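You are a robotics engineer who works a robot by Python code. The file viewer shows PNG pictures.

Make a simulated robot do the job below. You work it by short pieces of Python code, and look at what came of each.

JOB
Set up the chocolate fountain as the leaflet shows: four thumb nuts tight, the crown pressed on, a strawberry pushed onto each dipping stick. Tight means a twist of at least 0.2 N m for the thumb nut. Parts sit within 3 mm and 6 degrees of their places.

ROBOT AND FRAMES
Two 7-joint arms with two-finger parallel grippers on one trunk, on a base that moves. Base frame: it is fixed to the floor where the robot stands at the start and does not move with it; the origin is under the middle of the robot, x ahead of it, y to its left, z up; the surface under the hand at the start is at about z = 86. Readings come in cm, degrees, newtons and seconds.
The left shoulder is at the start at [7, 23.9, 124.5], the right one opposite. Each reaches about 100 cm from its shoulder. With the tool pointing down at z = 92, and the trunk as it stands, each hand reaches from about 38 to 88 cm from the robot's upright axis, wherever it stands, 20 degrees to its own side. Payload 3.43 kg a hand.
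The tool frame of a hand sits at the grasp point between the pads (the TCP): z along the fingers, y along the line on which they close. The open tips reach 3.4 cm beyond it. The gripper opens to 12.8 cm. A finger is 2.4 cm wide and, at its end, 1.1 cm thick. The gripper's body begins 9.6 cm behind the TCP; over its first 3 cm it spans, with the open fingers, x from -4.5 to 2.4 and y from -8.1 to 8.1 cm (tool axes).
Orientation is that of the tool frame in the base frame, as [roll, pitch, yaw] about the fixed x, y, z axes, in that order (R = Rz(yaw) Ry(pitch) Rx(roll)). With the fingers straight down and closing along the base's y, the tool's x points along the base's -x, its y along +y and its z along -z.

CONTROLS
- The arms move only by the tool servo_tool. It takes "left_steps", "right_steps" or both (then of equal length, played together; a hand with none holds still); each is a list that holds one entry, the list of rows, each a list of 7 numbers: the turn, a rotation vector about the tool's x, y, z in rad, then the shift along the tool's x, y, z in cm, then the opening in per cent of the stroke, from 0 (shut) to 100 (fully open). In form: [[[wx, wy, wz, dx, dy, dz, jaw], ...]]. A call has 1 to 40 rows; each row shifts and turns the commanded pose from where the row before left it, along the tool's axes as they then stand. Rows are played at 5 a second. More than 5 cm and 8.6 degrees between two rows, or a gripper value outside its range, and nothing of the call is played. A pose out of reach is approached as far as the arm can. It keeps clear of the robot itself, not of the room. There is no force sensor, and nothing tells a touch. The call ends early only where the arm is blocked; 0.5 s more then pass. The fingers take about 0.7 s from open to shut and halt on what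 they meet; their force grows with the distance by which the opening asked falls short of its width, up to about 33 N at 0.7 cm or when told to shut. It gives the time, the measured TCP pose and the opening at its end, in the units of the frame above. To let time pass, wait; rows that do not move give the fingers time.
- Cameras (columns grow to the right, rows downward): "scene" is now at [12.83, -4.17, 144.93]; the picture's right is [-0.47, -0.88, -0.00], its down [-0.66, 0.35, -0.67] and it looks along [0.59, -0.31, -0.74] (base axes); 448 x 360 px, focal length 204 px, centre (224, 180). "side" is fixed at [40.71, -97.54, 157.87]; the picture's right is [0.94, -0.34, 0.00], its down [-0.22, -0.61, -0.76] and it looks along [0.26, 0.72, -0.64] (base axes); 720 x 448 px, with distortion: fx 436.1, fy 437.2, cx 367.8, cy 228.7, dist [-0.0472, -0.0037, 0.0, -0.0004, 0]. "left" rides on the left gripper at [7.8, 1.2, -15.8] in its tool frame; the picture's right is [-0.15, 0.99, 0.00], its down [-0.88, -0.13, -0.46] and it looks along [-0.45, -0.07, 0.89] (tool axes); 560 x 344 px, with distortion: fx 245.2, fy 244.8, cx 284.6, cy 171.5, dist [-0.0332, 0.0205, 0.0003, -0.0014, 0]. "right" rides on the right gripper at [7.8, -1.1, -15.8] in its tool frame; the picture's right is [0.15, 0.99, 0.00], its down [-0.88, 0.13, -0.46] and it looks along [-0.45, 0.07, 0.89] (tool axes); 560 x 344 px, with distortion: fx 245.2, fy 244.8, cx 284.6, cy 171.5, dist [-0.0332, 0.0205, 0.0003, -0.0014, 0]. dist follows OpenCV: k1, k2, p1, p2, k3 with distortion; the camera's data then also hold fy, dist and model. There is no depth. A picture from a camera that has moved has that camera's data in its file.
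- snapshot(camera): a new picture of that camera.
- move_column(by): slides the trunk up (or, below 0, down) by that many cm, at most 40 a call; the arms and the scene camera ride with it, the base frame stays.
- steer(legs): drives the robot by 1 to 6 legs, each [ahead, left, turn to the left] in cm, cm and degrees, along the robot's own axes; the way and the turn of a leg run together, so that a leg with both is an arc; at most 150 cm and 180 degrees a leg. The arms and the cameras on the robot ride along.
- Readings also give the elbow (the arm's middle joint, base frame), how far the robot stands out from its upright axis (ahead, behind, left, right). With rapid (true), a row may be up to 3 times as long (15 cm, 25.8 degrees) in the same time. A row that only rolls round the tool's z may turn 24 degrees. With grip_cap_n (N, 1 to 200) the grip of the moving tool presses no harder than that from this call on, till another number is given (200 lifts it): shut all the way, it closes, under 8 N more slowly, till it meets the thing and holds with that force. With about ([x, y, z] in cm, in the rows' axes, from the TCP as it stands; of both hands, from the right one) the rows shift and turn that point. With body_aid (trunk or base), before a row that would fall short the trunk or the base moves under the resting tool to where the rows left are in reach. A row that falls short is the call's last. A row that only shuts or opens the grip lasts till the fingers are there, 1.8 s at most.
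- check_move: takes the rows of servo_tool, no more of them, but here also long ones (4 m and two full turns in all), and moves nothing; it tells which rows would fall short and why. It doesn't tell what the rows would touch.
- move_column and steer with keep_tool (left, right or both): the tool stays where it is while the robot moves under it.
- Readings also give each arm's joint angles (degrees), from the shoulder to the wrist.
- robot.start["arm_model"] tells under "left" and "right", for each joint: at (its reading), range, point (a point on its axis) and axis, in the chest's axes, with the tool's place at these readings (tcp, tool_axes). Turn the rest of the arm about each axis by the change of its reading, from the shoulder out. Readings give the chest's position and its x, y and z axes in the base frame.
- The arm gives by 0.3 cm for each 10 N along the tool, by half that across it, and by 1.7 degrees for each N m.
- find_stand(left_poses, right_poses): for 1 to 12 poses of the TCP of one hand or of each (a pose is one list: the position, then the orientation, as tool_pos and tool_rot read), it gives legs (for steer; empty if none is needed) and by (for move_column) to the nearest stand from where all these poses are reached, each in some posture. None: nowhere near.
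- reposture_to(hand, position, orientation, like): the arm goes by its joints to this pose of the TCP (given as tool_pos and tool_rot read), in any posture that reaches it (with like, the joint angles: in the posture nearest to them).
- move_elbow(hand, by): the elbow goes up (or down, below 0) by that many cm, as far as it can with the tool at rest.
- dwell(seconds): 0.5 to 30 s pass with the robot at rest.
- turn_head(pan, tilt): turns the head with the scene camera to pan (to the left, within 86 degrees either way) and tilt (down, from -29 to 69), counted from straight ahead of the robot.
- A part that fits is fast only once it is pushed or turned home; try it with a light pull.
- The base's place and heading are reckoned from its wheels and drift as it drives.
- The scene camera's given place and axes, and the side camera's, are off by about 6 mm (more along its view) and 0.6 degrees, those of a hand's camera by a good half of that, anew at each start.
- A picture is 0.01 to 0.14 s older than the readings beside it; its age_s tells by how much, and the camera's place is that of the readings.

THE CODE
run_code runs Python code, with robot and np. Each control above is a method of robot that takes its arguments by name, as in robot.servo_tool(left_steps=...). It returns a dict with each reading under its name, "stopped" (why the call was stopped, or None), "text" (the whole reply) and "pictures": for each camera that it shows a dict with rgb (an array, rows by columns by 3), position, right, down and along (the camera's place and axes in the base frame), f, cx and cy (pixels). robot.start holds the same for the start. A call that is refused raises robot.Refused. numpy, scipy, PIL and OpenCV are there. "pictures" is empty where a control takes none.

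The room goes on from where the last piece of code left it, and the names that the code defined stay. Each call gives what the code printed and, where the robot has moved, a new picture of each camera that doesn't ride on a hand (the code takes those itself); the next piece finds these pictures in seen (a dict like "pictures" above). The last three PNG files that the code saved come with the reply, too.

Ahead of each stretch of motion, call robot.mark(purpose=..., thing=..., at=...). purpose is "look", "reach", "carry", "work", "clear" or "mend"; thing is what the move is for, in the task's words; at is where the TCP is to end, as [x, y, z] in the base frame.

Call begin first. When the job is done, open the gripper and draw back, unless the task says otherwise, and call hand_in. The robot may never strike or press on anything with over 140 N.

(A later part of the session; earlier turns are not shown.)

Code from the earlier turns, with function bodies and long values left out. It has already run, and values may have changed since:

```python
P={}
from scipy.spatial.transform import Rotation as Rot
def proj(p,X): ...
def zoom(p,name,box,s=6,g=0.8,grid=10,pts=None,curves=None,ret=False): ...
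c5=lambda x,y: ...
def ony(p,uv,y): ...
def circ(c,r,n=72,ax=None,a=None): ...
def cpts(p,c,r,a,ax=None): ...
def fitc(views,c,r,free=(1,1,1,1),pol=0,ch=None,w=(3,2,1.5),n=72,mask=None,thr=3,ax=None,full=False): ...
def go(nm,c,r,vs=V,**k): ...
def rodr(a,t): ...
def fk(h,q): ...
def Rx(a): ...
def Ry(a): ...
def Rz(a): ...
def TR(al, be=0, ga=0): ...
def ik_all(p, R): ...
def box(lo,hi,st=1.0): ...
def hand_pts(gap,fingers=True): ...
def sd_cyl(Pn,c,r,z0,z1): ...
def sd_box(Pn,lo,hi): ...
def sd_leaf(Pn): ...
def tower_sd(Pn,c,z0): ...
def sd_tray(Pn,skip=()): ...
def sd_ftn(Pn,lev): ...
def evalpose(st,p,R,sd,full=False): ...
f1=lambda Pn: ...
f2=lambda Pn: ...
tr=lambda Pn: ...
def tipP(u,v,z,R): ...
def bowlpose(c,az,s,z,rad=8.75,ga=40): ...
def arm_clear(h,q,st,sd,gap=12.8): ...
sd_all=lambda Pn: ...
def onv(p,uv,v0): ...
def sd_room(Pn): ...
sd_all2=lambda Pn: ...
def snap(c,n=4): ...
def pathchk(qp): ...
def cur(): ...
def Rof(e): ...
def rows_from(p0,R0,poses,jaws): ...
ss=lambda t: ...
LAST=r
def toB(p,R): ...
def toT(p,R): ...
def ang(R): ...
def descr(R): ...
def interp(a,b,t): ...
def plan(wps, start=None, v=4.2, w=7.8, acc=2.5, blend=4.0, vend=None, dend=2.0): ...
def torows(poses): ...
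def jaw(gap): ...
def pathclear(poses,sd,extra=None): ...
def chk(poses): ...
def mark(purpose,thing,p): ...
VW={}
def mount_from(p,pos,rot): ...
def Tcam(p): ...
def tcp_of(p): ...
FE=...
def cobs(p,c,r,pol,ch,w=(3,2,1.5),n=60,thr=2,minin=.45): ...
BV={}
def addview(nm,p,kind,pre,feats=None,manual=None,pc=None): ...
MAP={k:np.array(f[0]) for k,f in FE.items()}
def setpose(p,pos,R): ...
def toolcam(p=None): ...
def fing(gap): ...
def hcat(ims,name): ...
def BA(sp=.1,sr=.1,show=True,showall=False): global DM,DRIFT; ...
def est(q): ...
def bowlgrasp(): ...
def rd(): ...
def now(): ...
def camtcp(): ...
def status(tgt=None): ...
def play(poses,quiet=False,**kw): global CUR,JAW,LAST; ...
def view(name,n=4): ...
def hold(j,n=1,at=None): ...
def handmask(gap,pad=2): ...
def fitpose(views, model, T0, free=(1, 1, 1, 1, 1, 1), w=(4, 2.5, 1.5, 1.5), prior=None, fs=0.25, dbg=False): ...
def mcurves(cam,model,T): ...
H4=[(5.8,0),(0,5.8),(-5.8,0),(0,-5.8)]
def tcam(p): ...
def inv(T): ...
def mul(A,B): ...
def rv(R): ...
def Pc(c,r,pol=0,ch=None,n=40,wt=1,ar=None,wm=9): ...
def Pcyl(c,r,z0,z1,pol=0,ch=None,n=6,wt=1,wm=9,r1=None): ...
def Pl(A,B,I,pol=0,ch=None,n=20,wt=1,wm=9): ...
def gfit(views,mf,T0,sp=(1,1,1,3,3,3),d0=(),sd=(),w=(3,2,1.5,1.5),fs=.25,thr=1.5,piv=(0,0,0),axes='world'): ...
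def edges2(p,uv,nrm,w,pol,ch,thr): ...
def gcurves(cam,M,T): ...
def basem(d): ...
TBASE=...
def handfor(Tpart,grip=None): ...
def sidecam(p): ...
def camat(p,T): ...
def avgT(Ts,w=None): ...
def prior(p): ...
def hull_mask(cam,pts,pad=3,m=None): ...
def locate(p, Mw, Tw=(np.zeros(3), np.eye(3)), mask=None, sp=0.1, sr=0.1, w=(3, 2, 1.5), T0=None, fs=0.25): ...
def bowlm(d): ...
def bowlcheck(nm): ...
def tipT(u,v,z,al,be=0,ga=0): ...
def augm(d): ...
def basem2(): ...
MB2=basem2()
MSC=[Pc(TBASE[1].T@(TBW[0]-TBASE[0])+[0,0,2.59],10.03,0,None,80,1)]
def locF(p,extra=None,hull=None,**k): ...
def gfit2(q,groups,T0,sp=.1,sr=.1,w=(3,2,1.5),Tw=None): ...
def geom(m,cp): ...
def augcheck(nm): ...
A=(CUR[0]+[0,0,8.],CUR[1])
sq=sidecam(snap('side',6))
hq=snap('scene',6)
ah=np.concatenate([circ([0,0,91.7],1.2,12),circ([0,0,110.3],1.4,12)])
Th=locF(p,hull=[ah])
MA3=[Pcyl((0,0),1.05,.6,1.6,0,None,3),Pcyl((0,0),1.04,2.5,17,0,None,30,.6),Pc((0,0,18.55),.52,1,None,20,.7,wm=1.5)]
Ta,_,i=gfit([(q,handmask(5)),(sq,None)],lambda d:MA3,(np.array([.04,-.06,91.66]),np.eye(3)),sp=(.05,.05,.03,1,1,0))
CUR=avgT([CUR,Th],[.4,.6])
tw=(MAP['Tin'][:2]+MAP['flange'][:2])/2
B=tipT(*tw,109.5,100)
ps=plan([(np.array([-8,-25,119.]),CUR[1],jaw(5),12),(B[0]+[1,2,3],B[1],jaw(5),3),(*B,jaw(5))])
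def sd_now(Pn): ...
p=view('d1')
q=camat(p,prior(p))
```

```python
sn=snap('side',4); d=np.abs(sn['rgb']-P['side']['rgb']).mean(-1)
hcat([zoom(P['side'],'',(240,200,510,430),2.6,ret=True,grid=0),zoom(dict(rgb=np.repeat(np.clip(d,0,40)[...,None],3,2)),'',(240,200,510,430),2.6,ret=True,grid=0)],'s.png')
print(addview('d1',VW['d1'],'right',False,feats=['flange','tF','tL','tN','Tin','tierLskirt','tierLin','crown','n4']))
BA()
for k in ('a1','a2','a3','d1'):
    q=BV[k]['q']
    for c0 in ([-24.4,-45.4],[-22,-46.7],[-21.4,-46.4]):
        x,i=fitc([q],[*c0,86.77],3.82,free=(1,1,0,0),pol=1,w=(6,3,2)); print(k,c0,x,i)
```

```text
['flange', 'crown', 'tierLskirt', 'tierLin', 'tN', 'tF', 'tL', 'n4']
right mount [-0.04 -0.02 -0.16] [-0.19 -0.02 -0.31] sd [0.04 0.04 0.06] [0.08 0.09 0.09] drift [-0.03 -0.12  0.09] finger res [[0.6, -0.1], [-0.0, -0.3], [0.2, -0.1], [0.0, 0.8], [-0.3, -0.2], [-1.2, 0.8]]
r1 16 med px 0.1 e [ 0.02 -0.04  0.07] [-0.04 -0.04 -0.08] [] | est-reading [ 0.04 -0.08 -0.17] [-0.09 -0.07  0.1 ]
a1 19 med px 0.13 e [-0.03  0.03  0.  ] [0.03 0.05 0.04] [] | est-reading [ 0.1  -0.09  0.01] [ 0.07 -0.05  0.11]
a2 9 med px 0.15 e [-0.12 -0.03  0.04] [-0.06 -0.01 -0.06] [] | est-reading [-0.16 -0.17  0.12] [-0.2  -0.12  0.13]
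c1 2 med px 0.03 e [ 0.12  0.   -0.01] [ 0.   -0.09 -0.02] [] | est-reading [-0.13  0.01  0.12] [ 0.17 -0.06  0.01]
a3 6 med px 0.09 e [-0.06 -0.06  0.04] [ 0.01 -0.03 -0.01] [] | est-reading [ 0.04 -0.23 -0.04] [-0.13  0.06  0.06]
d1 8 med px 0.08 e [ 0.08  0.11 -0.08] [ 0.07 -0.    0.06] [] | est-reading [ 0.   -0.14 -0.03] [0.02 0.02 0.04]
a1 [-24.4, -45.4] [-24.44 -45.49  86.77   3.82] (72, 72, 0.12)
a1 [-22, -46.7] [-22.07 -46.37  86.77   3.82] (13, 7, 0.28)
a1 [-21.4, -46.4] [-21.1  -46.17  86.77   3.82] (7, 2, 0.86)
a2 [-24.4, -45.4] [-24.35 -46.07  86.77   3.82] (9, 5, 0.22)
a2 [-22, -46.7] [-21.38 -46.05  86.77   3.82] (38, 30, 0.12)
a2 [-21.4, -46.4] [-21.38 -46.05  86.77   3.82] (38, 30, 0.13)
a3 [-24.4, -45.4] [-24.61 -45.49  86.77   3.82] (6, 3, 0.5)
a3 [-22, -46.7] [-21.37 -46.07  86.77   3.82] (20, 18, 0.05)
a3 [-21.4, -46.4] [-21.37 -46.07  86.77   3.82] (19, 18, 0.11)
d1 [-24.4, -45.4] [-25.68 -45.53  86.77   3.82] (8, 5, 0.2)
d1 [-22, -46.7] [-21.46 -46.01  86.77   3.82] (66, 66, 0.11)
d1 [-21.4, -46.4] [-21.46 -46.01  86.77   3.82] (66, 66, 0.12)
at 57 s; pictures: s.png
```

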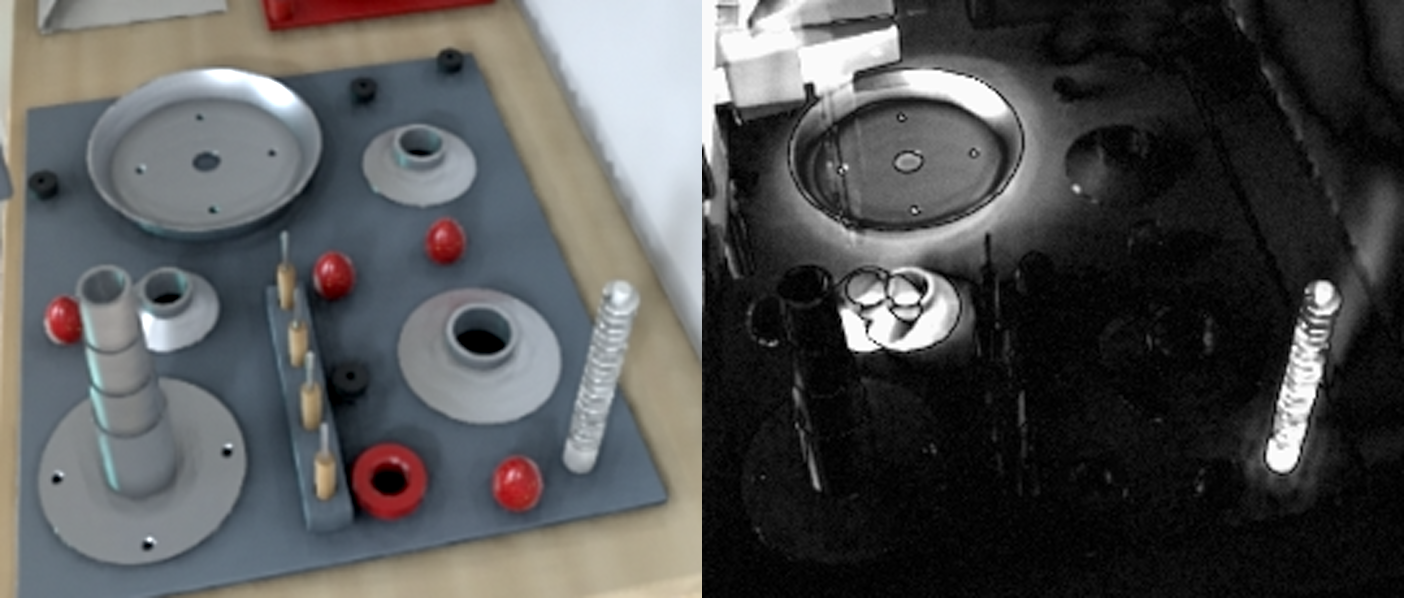

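```python
TIER={'S':np.array([-21.43,-46.03]),'M':MAP['tierMskirt'][:2].copy(),'L':MAP['tierLskirt'][:2].copy()}
for k in ('tierSskirt','tierSin'): FE.pop(k)
def towm(d):
    zf,rf,rh,h,ro,ri=d
    return [Pc((0,0,zf),rf,1,None,60,1,('near',140)),Pc((0,0,h),ri,-1,None,30,.8,wm=2),Pc((0,0,h),ro,0,None,16,.6,('far',80),wm=2)]+[Pc((a,b,zf),rh,-1,None,12,.6,wm=1.5) for a,b in H4]
def vm(v): return (BV[v]['q'],handmask(BV[v]['raw'].get('gap',12.8)) if BV[v]['kind']=='right' else None)
TT,DT,i=gfit([vm(v) for v in ('side','right','a1','d1','c1')],towm,(np.array([-27.22,-58.47,86.5]),Rz(-.5)),sp=(.2,.2,0,0,0,1),d0=(.45,7,.36,19.6,1.53,1.2),sd=(.1,.1,.1,.2,.1,.1),w=(2,1.5)); print(TT[0],rv(TT[1]),DT,i)
def stepm(d):
    z1,z2,z3,r0,r1,r2,r3=d
    return [Pcyl((0,0),r0,1.5,z1-.5,0,None,8),Pcyl((0,0),r1,z1+1,z2-.4,0,None,6),Pcyl((0,0),r2,z2+1,z3-.4,0,None,6),Pcyl((0,0),r3,z3+1,19.3,0,None,6)]+[Pc((0,0,z),r,0,None,12,1,('near',60),wm=1.5) for z,r in ((z1,r0),(z2,r1),(z3,r2))]
q=BV['side']['q']; q2=BV['right']['q']; d=(7.5,11.3,15,2.4,2.1,1.8,1.5)
hcat([zoom(q,'',(255,295,320,400),9,ret=True,curves=gcurves(q,stepm(d),TT)),zoom(BV['a1']['q'],'',(0,85,115,185),7,ret=True,curves=gcurves(BV['a1']['q'],stepm(d),TT))],'s.png')
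CUR=avgT([CUR,est(BV['d1']['q'])],[.15,.85])
B=tipT(*TT[0][:2],102.5,100); play(plan([(*B,jaw(4))],v=2.4))
p=view('d2'); T0=prior(p); q=camat(p,T0); MTW=towm(DT)
T,_,i=gfit([(q,handmask(p['gap']))],lambda d:MTW,TT,sp=(.3,.3,.15,.15,.15,.15)); print('tower in tool',mul(inv(T0),T)[0],mul(inv(T0),(T[0]+T[1]@[0,0,18],T[1]))[0],i)
zoom(q,'r.png',(220,30,350,210),6,curves=gcurves(q,MTW,T))
```

```text
[-27.27 -58.51  86.5 ] [ 0.    0.   -0.68] [ 0.61  7.    0.33 19.72  1.56  1.22] {'n': 578, 'inl': 513, 'med': 0.12, 'sd': [0.003, 0.003, 0.0, 0.0, 0.0, 0.091, 0.008, 0.003, 0.007, 0.015, 0.012, 0.005]}
t=59.1 stop=None read tips [-27.16 -58.48 102.43] ori [100.3  -0.1   0.2] gap 3.96 q [102.6, 142.2, -106.2, 112.2, -102.4, 86.3, -93.3] elbow [-61. -59. 132.] chest z 140.38
   read-cmd [ 0.13  0.02 -0.07] rot [0.06 0.21 0.3 ] | cam-cmd [ 0.12 -0.03 -0.12] rot [0.09 0.2  0.21]
tower in tool [ 0.03 -0.   19.29] [ 0.06 -0.05  1.29] {'n': 131, 'inl': 128, 'med': 0.12, 'sd': [0.006, 0.007, 0.025, 0.043, 0.028, 0.117]}
r.png px = 219.583 + x/6, 29.5833 + y/6
at 59 s; pictures: scene, side, s.png, r.png
```

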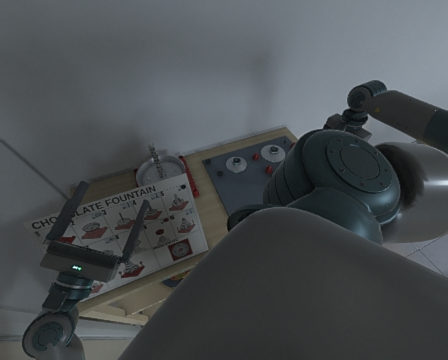

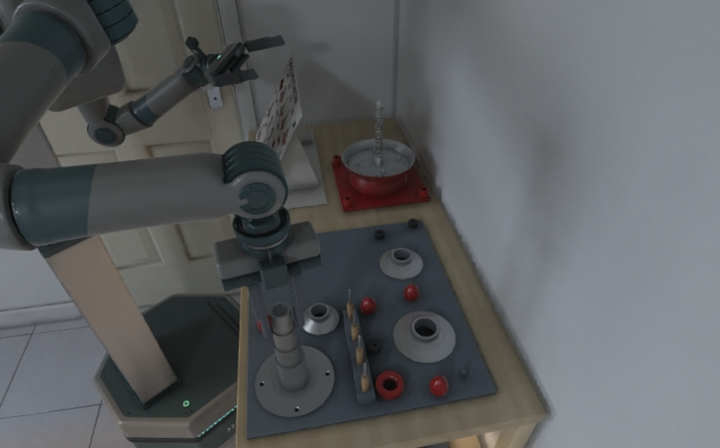

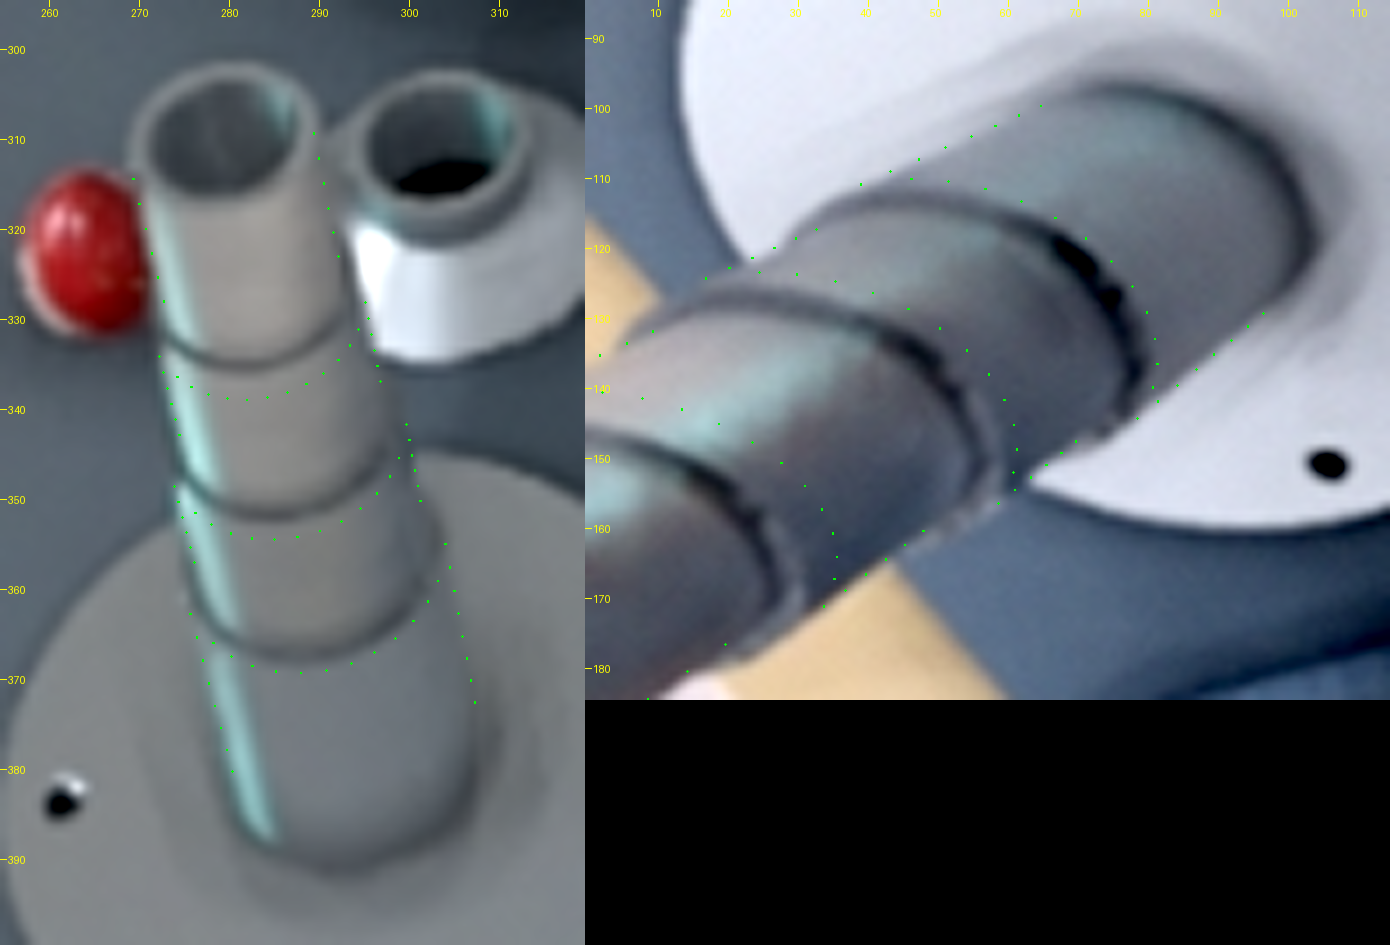

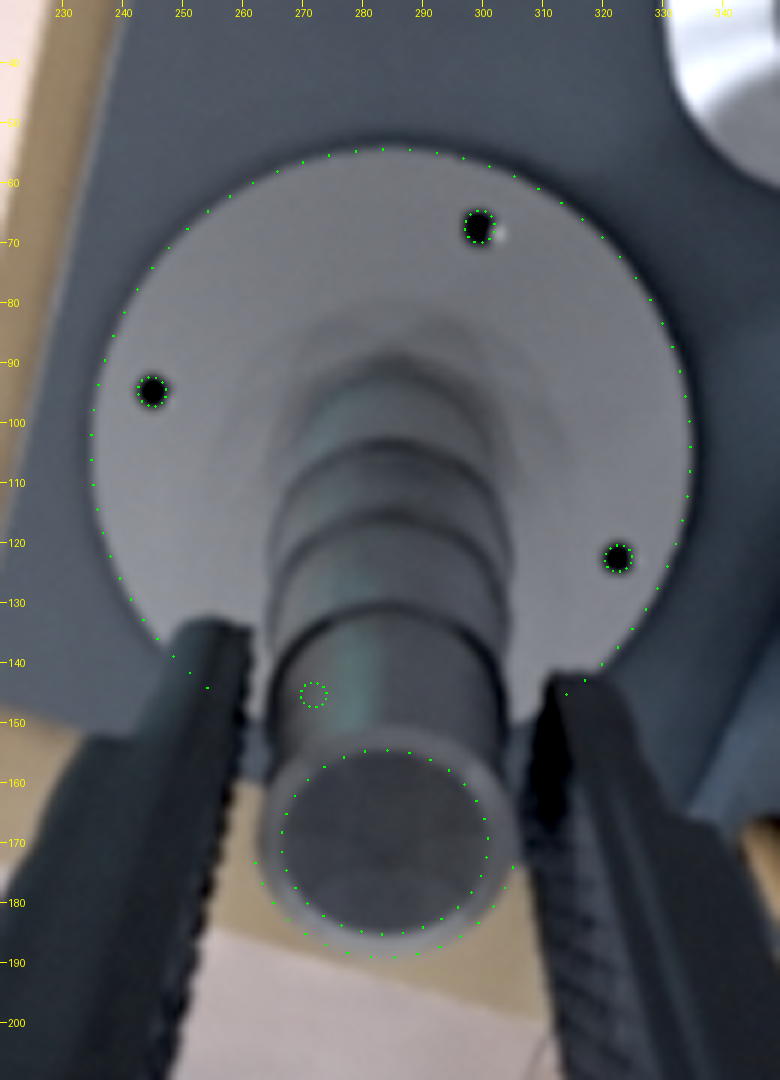

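```python
GRIP=mul(inv(T0),T); play(hold(0,1)); print('gap',LAST['right_finger_gap'])
CUR=avgT([CUR,T0],[.5,.5])
B=handfor((np.array([.1,-.09,111.3]),Rz(.43)))
ps=plan([(CUR[0]+[0,0,14.],CUR[1],0,9),(B[0]+[-3,-12,1.5],B[1],0,8),(*B,0)],v=3.8,acc=3.5); chk(ps)
ex=np.concatenate([circ([0,0,0],7,40),circ([0,0,0],4,20),circ([0,0,0],1.5,20)])@GRIP[1].T+GRIP[0]
sdx=lambda Pn:np.minimum.reduce([sd_room(Pn),sd_tray(Pn,('auger','tower')),sd_cyl(Pn,(0,0),1.2,90,110.3)])
print(pathclear(ps,sdx,ex),[mul(x[:2],GRIP)[0].round(1).tolist() for x in ps])
```

```text
t=60.1 stop=None read tips [-27.17 -58.48 102.43] ori [100.3  -0.2   0.1] gap 2.99 q [102.7, 142.2, -106.2, 112.2, -102.3, 86.2, -93.4] elbow [-61. -59. 132.] chest z 140.38
   read-cmd [ 0.11  0.02 -0.07] rot [0.18 0.13 0.3 ] | cam-cmd [ 0.09 -0.03 -0.12] rot [0.14 0.17 0.21]
gap 2.99
24 rows: every row is in reach
[ 3.   3.   3.6  4.   4.1  5.1  5.9  6.7  7.6  8.4  9.4 11.3 13.8 15.5 13.1 11.1  9.8  8.4  5.   2.2  1.7  1.3  1.1  1. ] [[-27.3, -58.5, 87.3], [-27.3, -58.5, 89.1], [-27.3, -58.5, 91.9], [-27.2, -58.3, 95.6], [-26.5, -57.1, 99.0], [-25.2, -54.5, 101.3], [-23.5, -51.3, 102.4], [-21.8, -48.1, 103.3], [-20.1, -44.9, 104.2], [-18.4, -41.6, 105.0], [-16.7, -38.4, 105.9], [-15.0, -35.2, 106.7], [-13.3, -31.9, 107.6], [-11.6, -28.7, 108.4], [-9.9, -25.5, 109.3], [-8.2, -22.2, 110.1], [-6.5, -19.0, 111.0], [-4.9, -15.7, 111.8], [-3.4, -12.3, 112.2], [-2.2, -8.8, 112.3], [-1.2, -5.3, 111.9], [-0.5, -2.5, 111.6], [-0.1, -0.8, 111.4], [0.1, -0.1, 111.3]]
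at 60 s; pictures: scene, side
```

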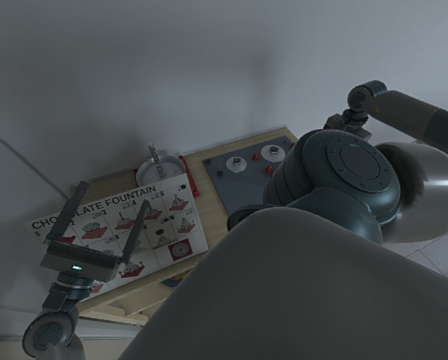

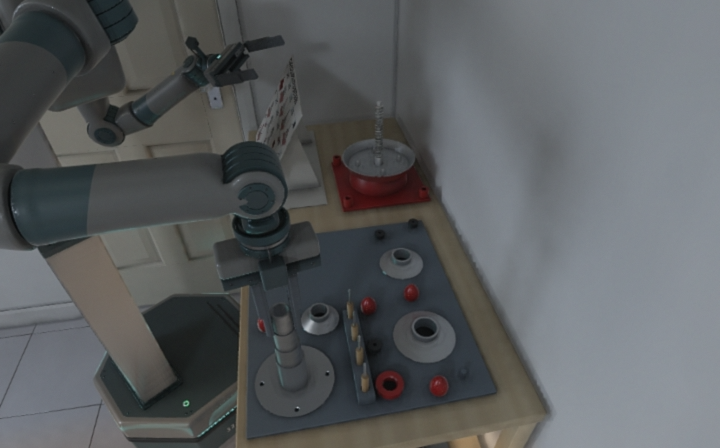

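```python
B=handfor((np.array([.1,-.09,111.5]),Rz(.43)))
ps=plan([(CUR[0]+[0,0,14.],CUR[1],0,9),(B[0]+[-3,-13,2.5],B[1],0,8),(*B,0)],v=3.8,acc=3.5)
mark('carry','tower',B[0]-[0,0,19.4]); play(ps)
def towcheck(nm,box1=(190,0,380,210)):
    p=view(nm); sq=sidecam(snap('side')); T0=prior(p); q=camat(p,T0)
    T,_,i=gfit([(q,handmask(p['gap']))],lambda d:MTW,mul(T0,GRIP),sp=(.15,.15,.1,.5,.5,.3),piv=(0,0,18)); g=mul(inv(T0),T); print('grip change',g[0]-GRIP[0],rv(g[1]@GRIP[1].T),i)
    th=np.concatenate([circ([0,0,0],7,30),circ([0,0,19.7],1.6,12)])@T[1].T+T[0]
    Th=locF(p,hull=[th]); q=camat(p,Th); T=mul(Th,g); print('tower',T[0],rv(T[1]))
    Ms=[Pc((0,0,0),7,0,None,30,1,('near',70)),Pc((0,0,.6),7,0,None,30,1,('far',70)),Pcyl((0,0),2.4,1.5,7,0,None,8)]
    Ts,_,i=gfit([(sq,None)],lambda d:Ms,T,sp=(.2,.2,.05,0,0,0),w=(2,1.5)); print('side says',Ts[0]-T[0],i)
    hcat([zoom(q,'',box1,4.5,ret=True,curves=gcurves(q,MTW+[],T)+gcurves(q,MB2+MSC,TBASE),pts=proj(q,np.array([(a,b,93.7) for a,b in H4])@TBASE[1].T+TBASE[0])),zoom(sq,'',(340,40,420,185),6.5,ret=True,curves=gcurves(sq,Ms,T))],'r.png'); return Th,T,g
Th,T,g=towcheck('d3')
```

```text
t=66.3 stop=None read tips [ -0.03  -0.01 127.34] ori [101.4   0.    0.3] gap 2.99 q [99.4, 56.2, -81.7, 96.0, -82.9, 105.5, -25.3] elbow [-11. -30. 145.] chest z 140.38
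   read-cmd [-0.17  0.14 -0.05] rot [-0.13  0.13  0.05] | cam-cmd [-0.25  0.14 -0.01] rot [-0.19  0.07  0.26]
grip change [-0.01 -0.01 -0.01] [ 0.18  0.07 -0.02] {'n': 92, 'inl': 78, 'med': 0.13, 'sd': [0.015, 0.017, 0.032, 0.062, 0.051, 0.183]}
hand-prior [ 0.1  -0.08 -0.17] [ 0.   -0.01  0.02] hand-cmd [-0.11  0.06 -0.2 ] [-0.16  0.09  0.18] {'n': 164, 'inl': 144, 'med': 0.13, 'sd': [0.053, 0.051, 0.051, 0.073, 0.075, 0.055]}
tower [ -0.04  -0.09 111.3 ] [-0.12  0.27  0.63]
side says [ 0.11  0.24 -0.  ] {'n': 49, 'inl': 39, 'med': 0.15, 'sd': [0.03, 0.093, 0.042, 0.0, 0.0, 0.0]}
at 66 s; pictures: scene, side, r.png
```

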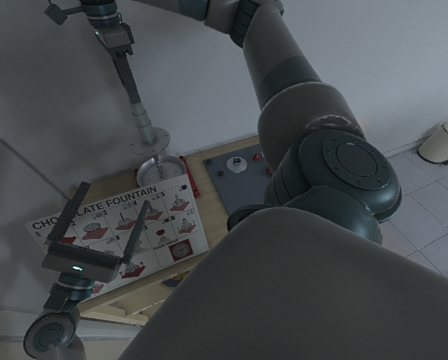

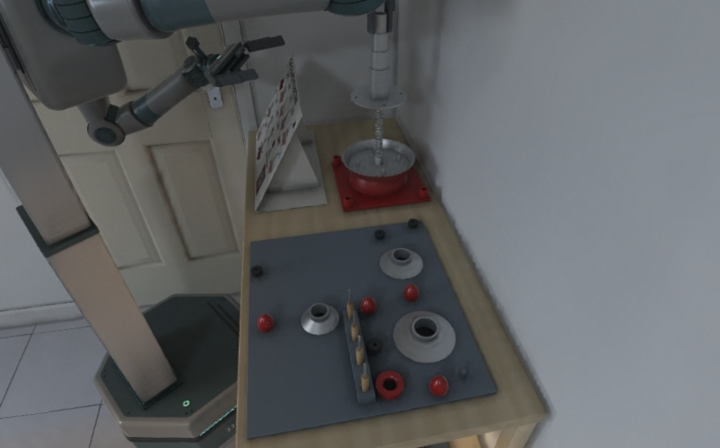

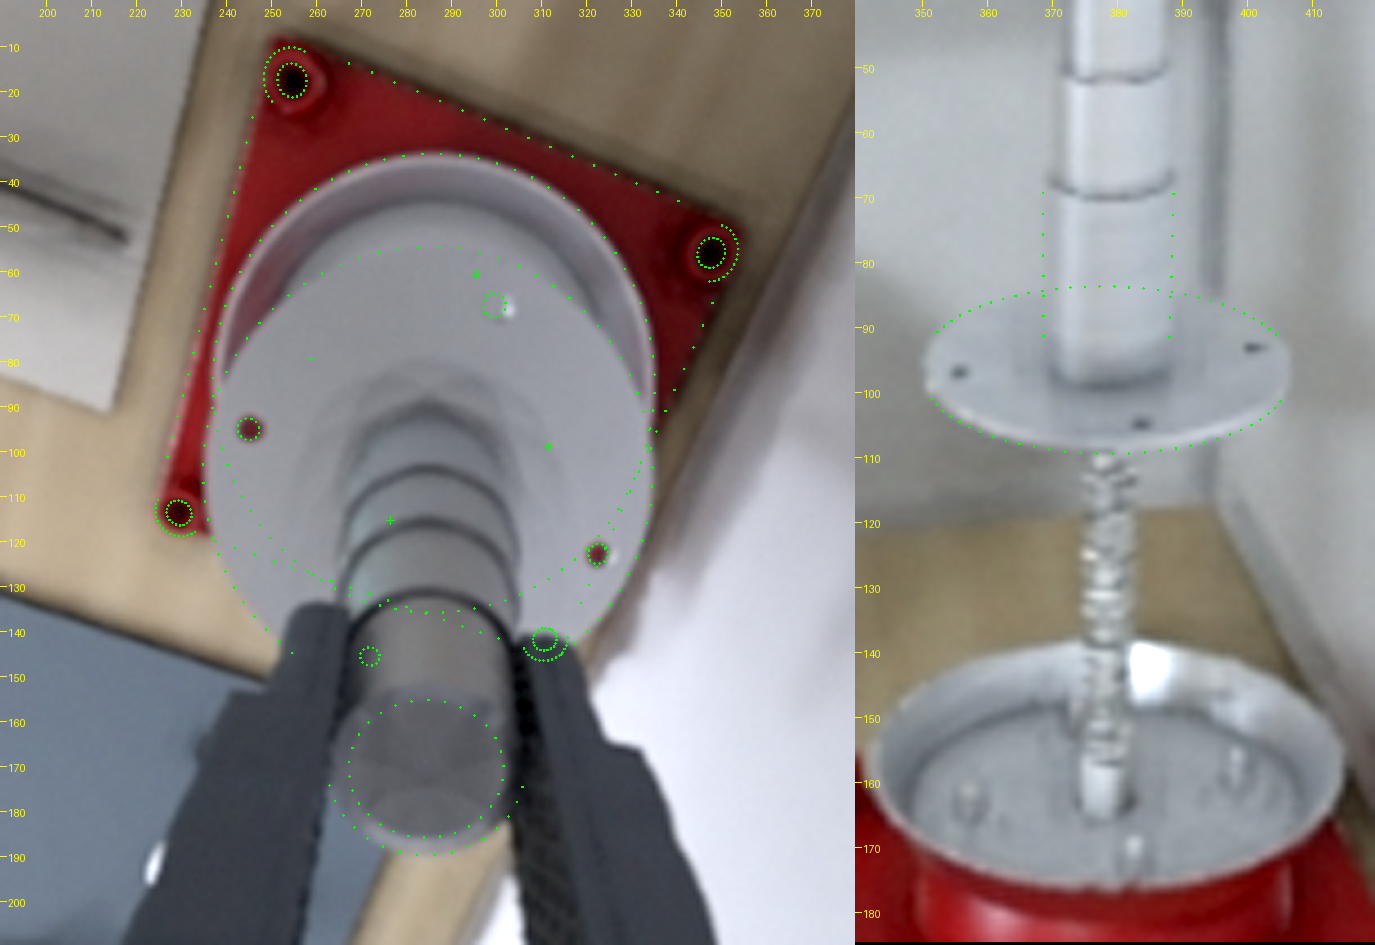

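```python
CUR=(Th[0]+[.04,.03,0],Th[1]); GRIP=g
A=handfor((np.array([.1,-.09,110.4]),Rz(.45))); B=handfor((np.array([.1,-.09,108.3]),Rz(.45)))
play(plan([(*A,0,.3),(*B,0)],v=.6,w=1)); Th,T,g=towcheck('d4')
```

```text
t=68.4 stop=None read tips [  0.    -0.09 124.29] ori [101.6  -0.1  -0.5] gap 2.99 q [96.5, 57.3, -82.2, 98.0, -85.0, 102.3, -25.0] elbow [-11. -31. 144.] chest z 140.38
   read-cmd [-0.13  0.01  0.11] rot [ 0.16 -0.45  0.25] | cam-cmd [-0.02 -0.02  0.13] rot [ 0.15 -0.44  0.24]
grip change [-0.02  0.01 -0.02] [-0.03 -0.12 -0.06] {'n': 92, 'inl': 72, 'med': 0.14, 'sd': [0.014, 0.017, 0.032, 0.062, 0.048, 0.209]}
hand-prior [-0.02  0.01 -0.24] [0.04 0.05 0.02] hand-cmd [-0.09  0.01 -0.12] [ 0.2  -0.39  0.27] {'n': 171, 'inl': 151, 'med': 0.14, 'sd': [0.049, 0.047, 0.044, 0.075, 0.075, 0.052]}
tower [  0.15  -0.04 108.2 ] [ 0.09 -0.44  0.78]
side says [ 0.15  0.25 -0.01] {'n': 55, 'inl': 41, 'med': 0.22, 'sd': [0.03, 0.088, 0.043, 0.0, 0.0, 0.0]}
at 68 s; pictures: scene, side, r.png
```

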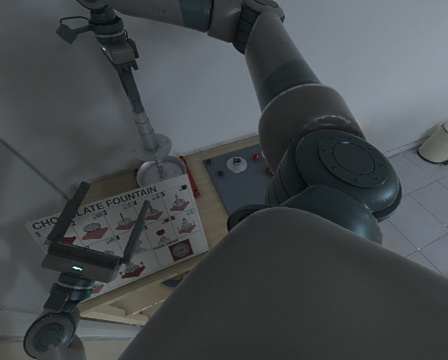

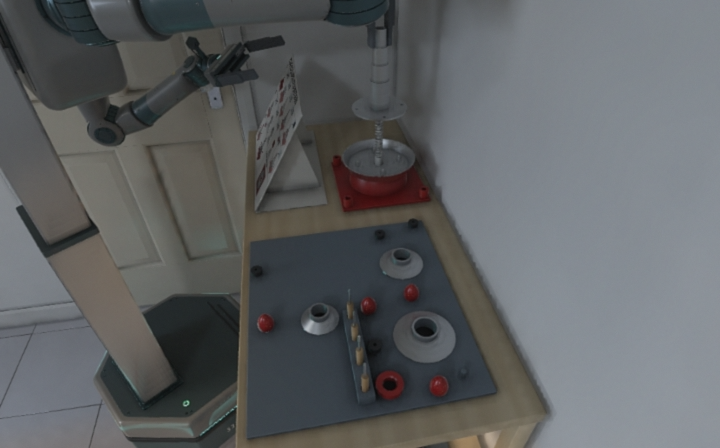

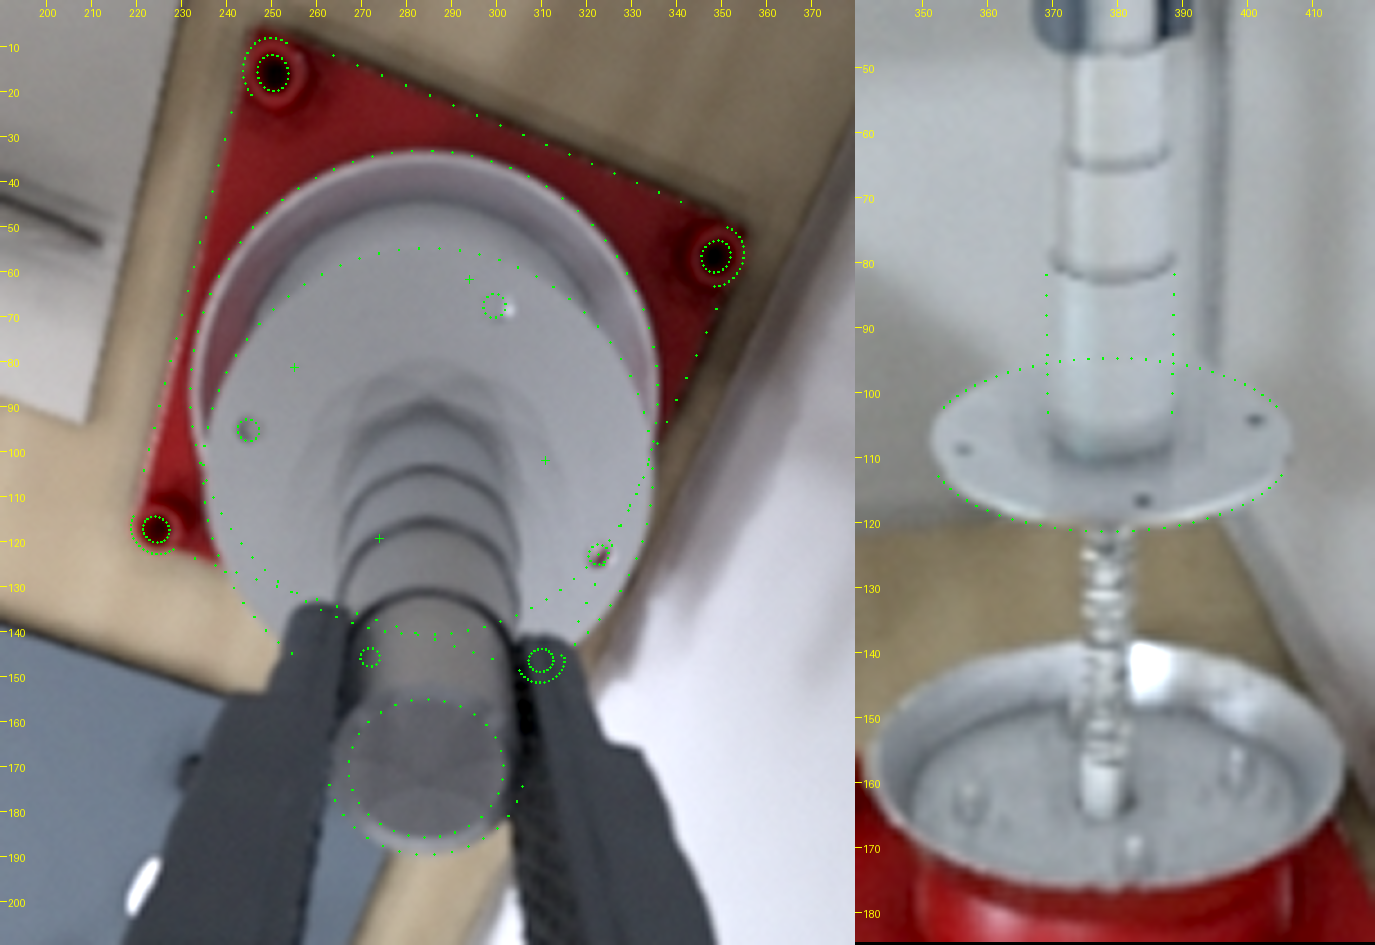

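```python
CUR=avgT([CUR,Th],[.55,.45])
B=handfor((np.array([.05,-.08,94.2]),Rz(.43)))
play(plan([(*B,0)],v=1.5,w=1,acc=3)); Th,T,g=towcheck('d5',(180,0,390,210))
```

```text
t=71.4 stop=None read tips [  0.02  -0.05 110.11] ori [101.2  -0.1  -0.1] gap 2.99 q [85.0, 58.6, -87.7, 100.0, -93.3, 88.4, -24.7] elbow [-12. -32. 138.] chest z 140.57
   read-cmd [-0.04  0.05  0.03] rot [ 0.08 -0.05 -0.13] | cam-cmd [-0.06  0.08  0.03] rot [-0.05 -0.05 -0.11]
grip change [-0.02  0.   -0.02] [ 0.01 -0.08  0.06] {'n': 116, 'inl': 107, 'med': 0.13, 'sd': [0.015, 0.016, 0.027, 0.053, 0.049, 0.172]}
hand-prior [-0.   -0.06 -0.03] [-0.04 -0.06  0.05] hand-cmd [-0.05  0.01 -0.  ] [-0.02 -0.11 -0.07] {'n': 164, 'inl': 126, 'med': 0.14, 'sd': [0.031, 0.03, 0.02, 0.079, 0.078, 0.054]}
tower [ 0.04 -0.1  94.22] [-0.1  -0.11  0.3 ]
side says [0.21 0.51 0.03] {'n': 67, 'inl': 39, 'med': 0.29, 'sd': [0.025, 0.074, 0.047, 0.0, 0.0, 0.0]}
at 71 s; pictures: scene, side, r.png
```

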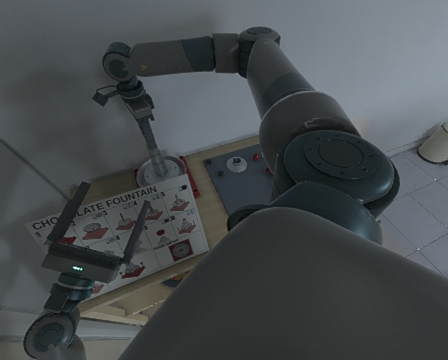

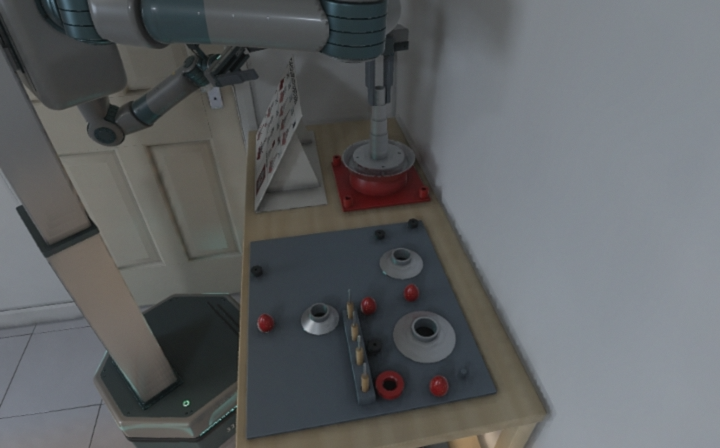

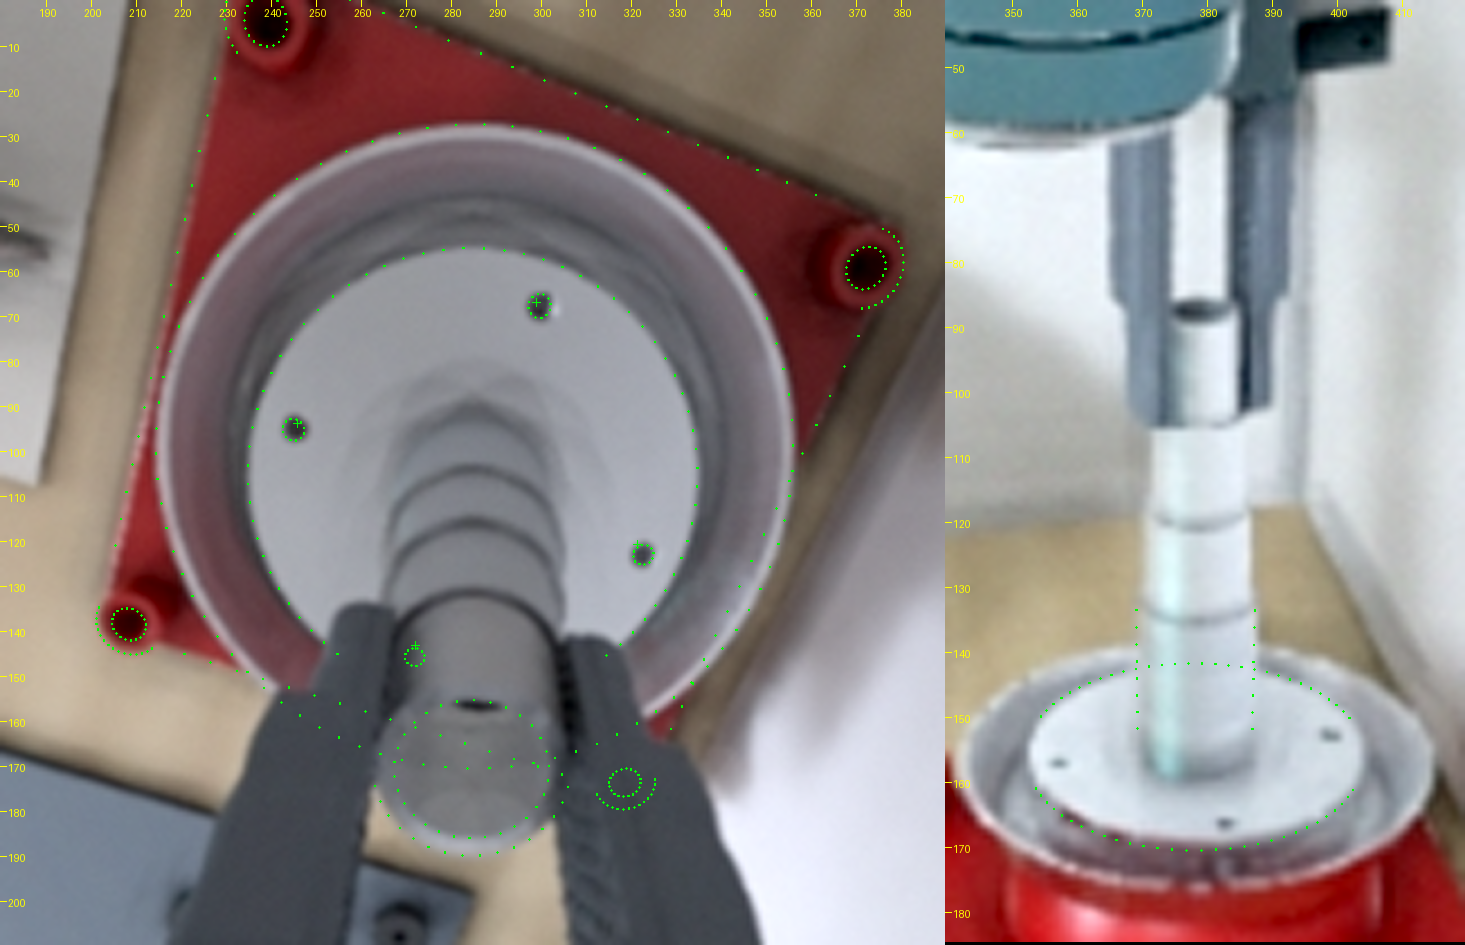

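```python
B=(CUR[0]+[0,0,-1.4],CUR[1]); play(plan([(*B,0)],v=.4,w=1)); Th,T,g=towcheck('d6',(180,0,390,210))
```

```text
t=72.9 stop=None read tips [ -0.07  -0.01 108.88] ori [101.2  -0.1   0. ] gap 2.99 q [83.8, 58.4, -87.9, 99.8, -94.1, 87.3, -24.8] elbow [-12. -32. 138.] chest z 140.57
   read-cmd [-0.12  0.1   0.2 ] rot [ 0.06  0.04 -0.13] | cam-cmd [-0.12  0.14  0.24] rot [-0.12 -0.14 -0.17]
grip change [-0.02  0.   -0.03] [ 0.05 -0.05 -0.17] {'n': 111, 'inl': 80, 'med': 0.12, 'sd': [0.013, 0.014, 0.026, 0.048, 0.045, 0.274]}
hand-prior [ 0.04 -0.09 -0.14] [-0.07 -0.05  0.09] hand-cmd [-0.08  0.03  0.08] [-0.09 -0.1  -0.06] {'n': 159, 'inl': 129, 'med': 0.15, 'sd': [0.029, 0.028, 0.02, 0.077, 0.077, 0.058]}
tower [ 0.01 -0.1  92.91] [-0.15 -0.06  0.55]
side says [0.25 0.5  0.03] {'n': 65, 'inl': 41, 'med': 0.28, 'sd': [0.026, 0.072, 0.047, 0.0, 0.0, 0.0]}
at 73 s; pictures: scene, side, r.png
```

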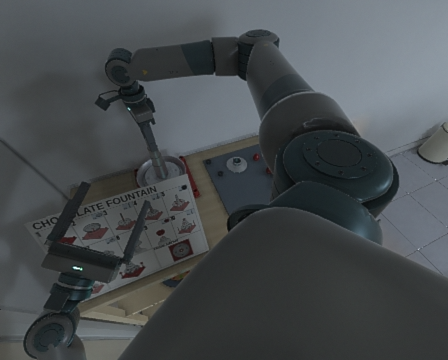

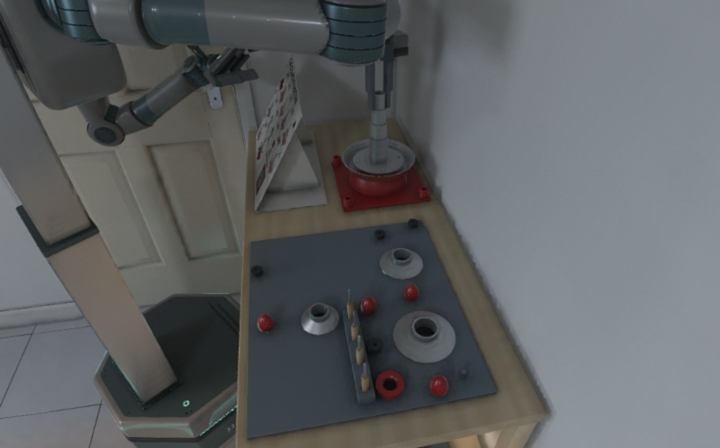

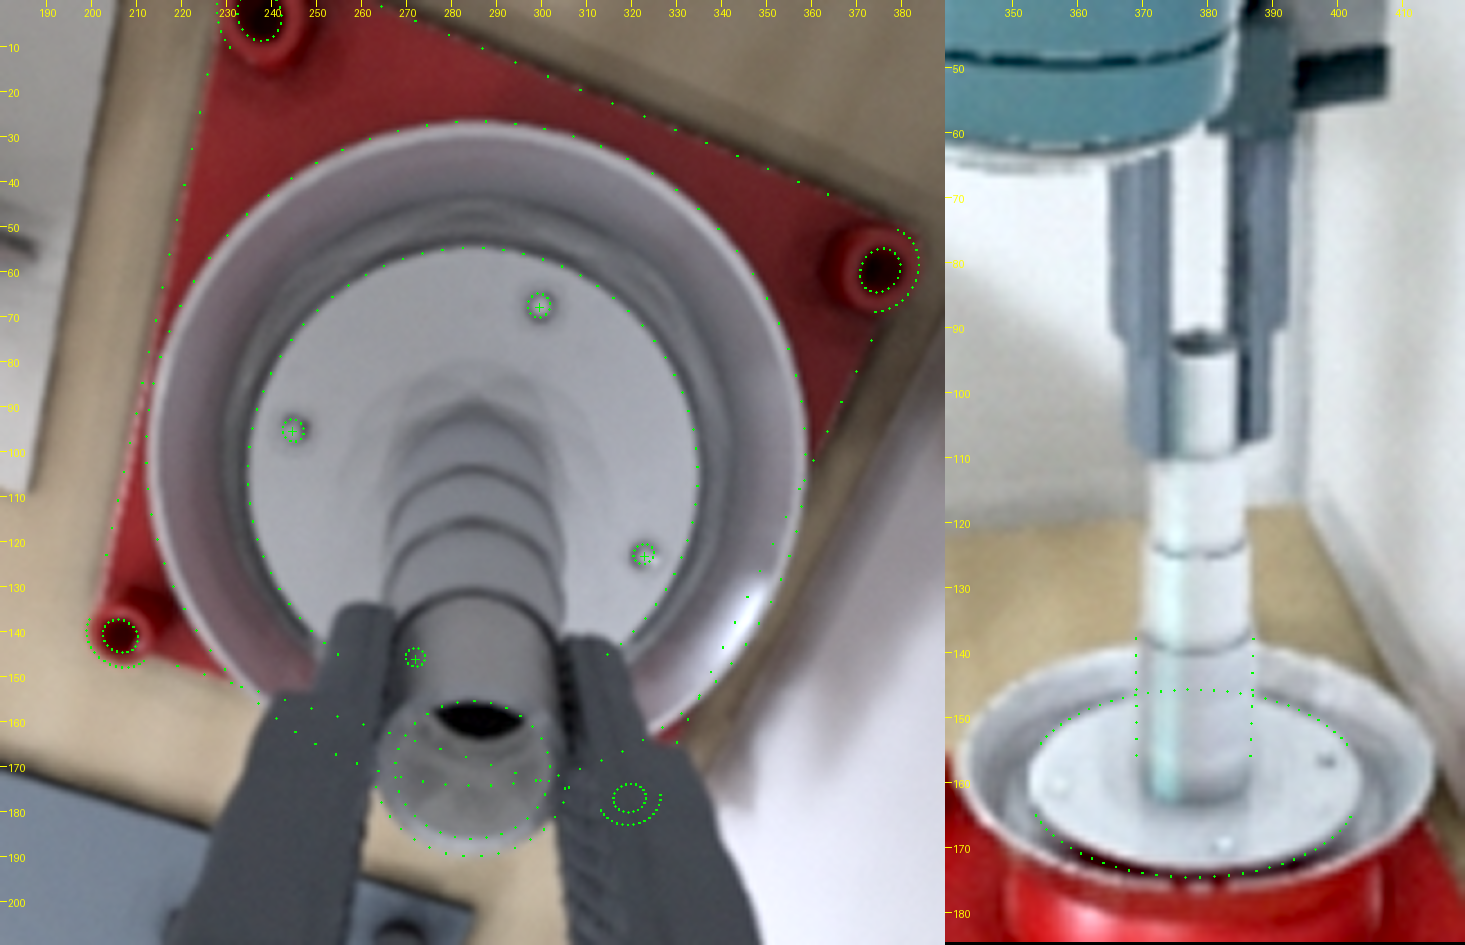

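```python
B=(CUR[0]+[0,0,-.92],CUR[1]); play(plan([(*B,0)],v=.4,w=1)); Th,T,g=towcheck('d7',(180,0,390,210))
def tower_sd(Pn,c,z0): return np.minimum.reduce([sd_cyl(Pn,c,r,z0,z0+h) for r,h in ((2.35,7.8),(2.05,11.7),(1.8,15.7),(1.52,19.75))])
FC=np.array([.04,-.09]); 
def sd_bowl(Pn):
    r=np.hypot(Pn[...,0]-FC[0],Pn[...,1]-FC[1]); z=Pn[...,2]; t=np.clip(((r-8.2)*1.45+(z-92.06)*2.2)/(1.45**2+2.2**2),0,1)
    return np.minimum(np.hypot(r-8.2-1.45*t,z-92.06-2.2*t),sd_cyl(Pn,FC,7,91,92.66))
STUD={k:(TBASE[1]@np.array([a,b,0]))[:2]+FC for k,(a,b) in zip('FLNR',H4)}
def nutpose(c,ztip,al,be):
    # the pad's middle (0.5 above the tips) lies on the nut's axis
    R=TR(al,be); return np.array([c[0],c[1],ztip+.5])-2.9*R[:,2],R
H=hand_pts(3.2)
for k,a0 in (('R',90),('F',180),('N',0),('L',270)):
    for be in (0,-5,-8,-12,-16,-20):
        ok=[]
        for da in range(-100,101,4):
            p,R=nutpose(STUD[k],93.3,a0+da,be); Pn=H@R.T+p
            if tower_sd(Pn,FC,92.06).min()>.45 and sd_room(Pn).min()>.9 and sd_bowl(Pn).min()>.2: ok.append(da)
        print(k,be,(ok[0],ok[-1],len(ok)*4) if ok else None)
```

```text
t=74.1 stop=None read tips [ -0.03  -0.05 107.97] ori [101.2  -0.1   0. ] gap 2.99 q [83.0, 58.4, -88.1, 99.6, -94.7, 86.4, -24.8] elbow [-11. -32. 138.] chest z 140.57
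   read-cmd [-0.09  0.05  0.21] rot [ 0.06  0.04 -0.13] | cam-cmd [-0.15  0.    0.31] rot [-0.04 -0.13 -0.06]
grip change [-0.02  0.01  0.05] [0.07 0.03 0.1 ] {'n': 112, 'inl': 85, 'med': 0.13, 'sd': [0.013, 0.014, 0.026, 0.048, 0.045, 0.268]}
hand-prior [ 0.08  0.02 -0.1 ] [ 0.02 -0.09  0.05] hand-cmd [-0.04  0.05  0.16] [ 0.03 -0.13 -0.04] {'n': 158, 'inl': 117, 'med': 0.19, 'sd': [0.028, 0.027, 0.02, 0.077, 0.077, 0.058]}
tower [ 0.07 -0.05 91.99] [ 0.04 -0.05  0.28]
side says [ 0.03 -0.11 -0.02] {'n': 61, 'inl': 36, 'med': 0.21, 'sd': [0.026, 0.081, 0.045, 0.0, 0.0, 0.0]}
R 0 (28, 36, 12)
R -5 (-48, 52, 104)
R -8 (-52, 52, 108)
R -12 (-48, 48, 100)
R -16 (-48, 48, 100)
R -20 (-48, 48, 100)
F 0 (28, 36, 12)
F -5 (-48, 52, 104)
F -8 (-52, 52, 108)
F -12 None
F -16 None
F -20 None
N 0 (28, 36, 12)
N -5 (-48, 52, 104)
N -8 (-52, 52, 108)
N -12 (-48, 48, 100)
N -16 (-48, 48, 100)
N -20 (-48, 48, 100)
L 0 (28, 36, 12)
L -5 (-48, 52, 104)
L -8 (-52, 52, 108)
L -12 (-48, 48, 100)
L -16 (-48, 48, 100)
L -20 (-48, 48, 100)
at 74 s; pictures: scene, side, r.png
```

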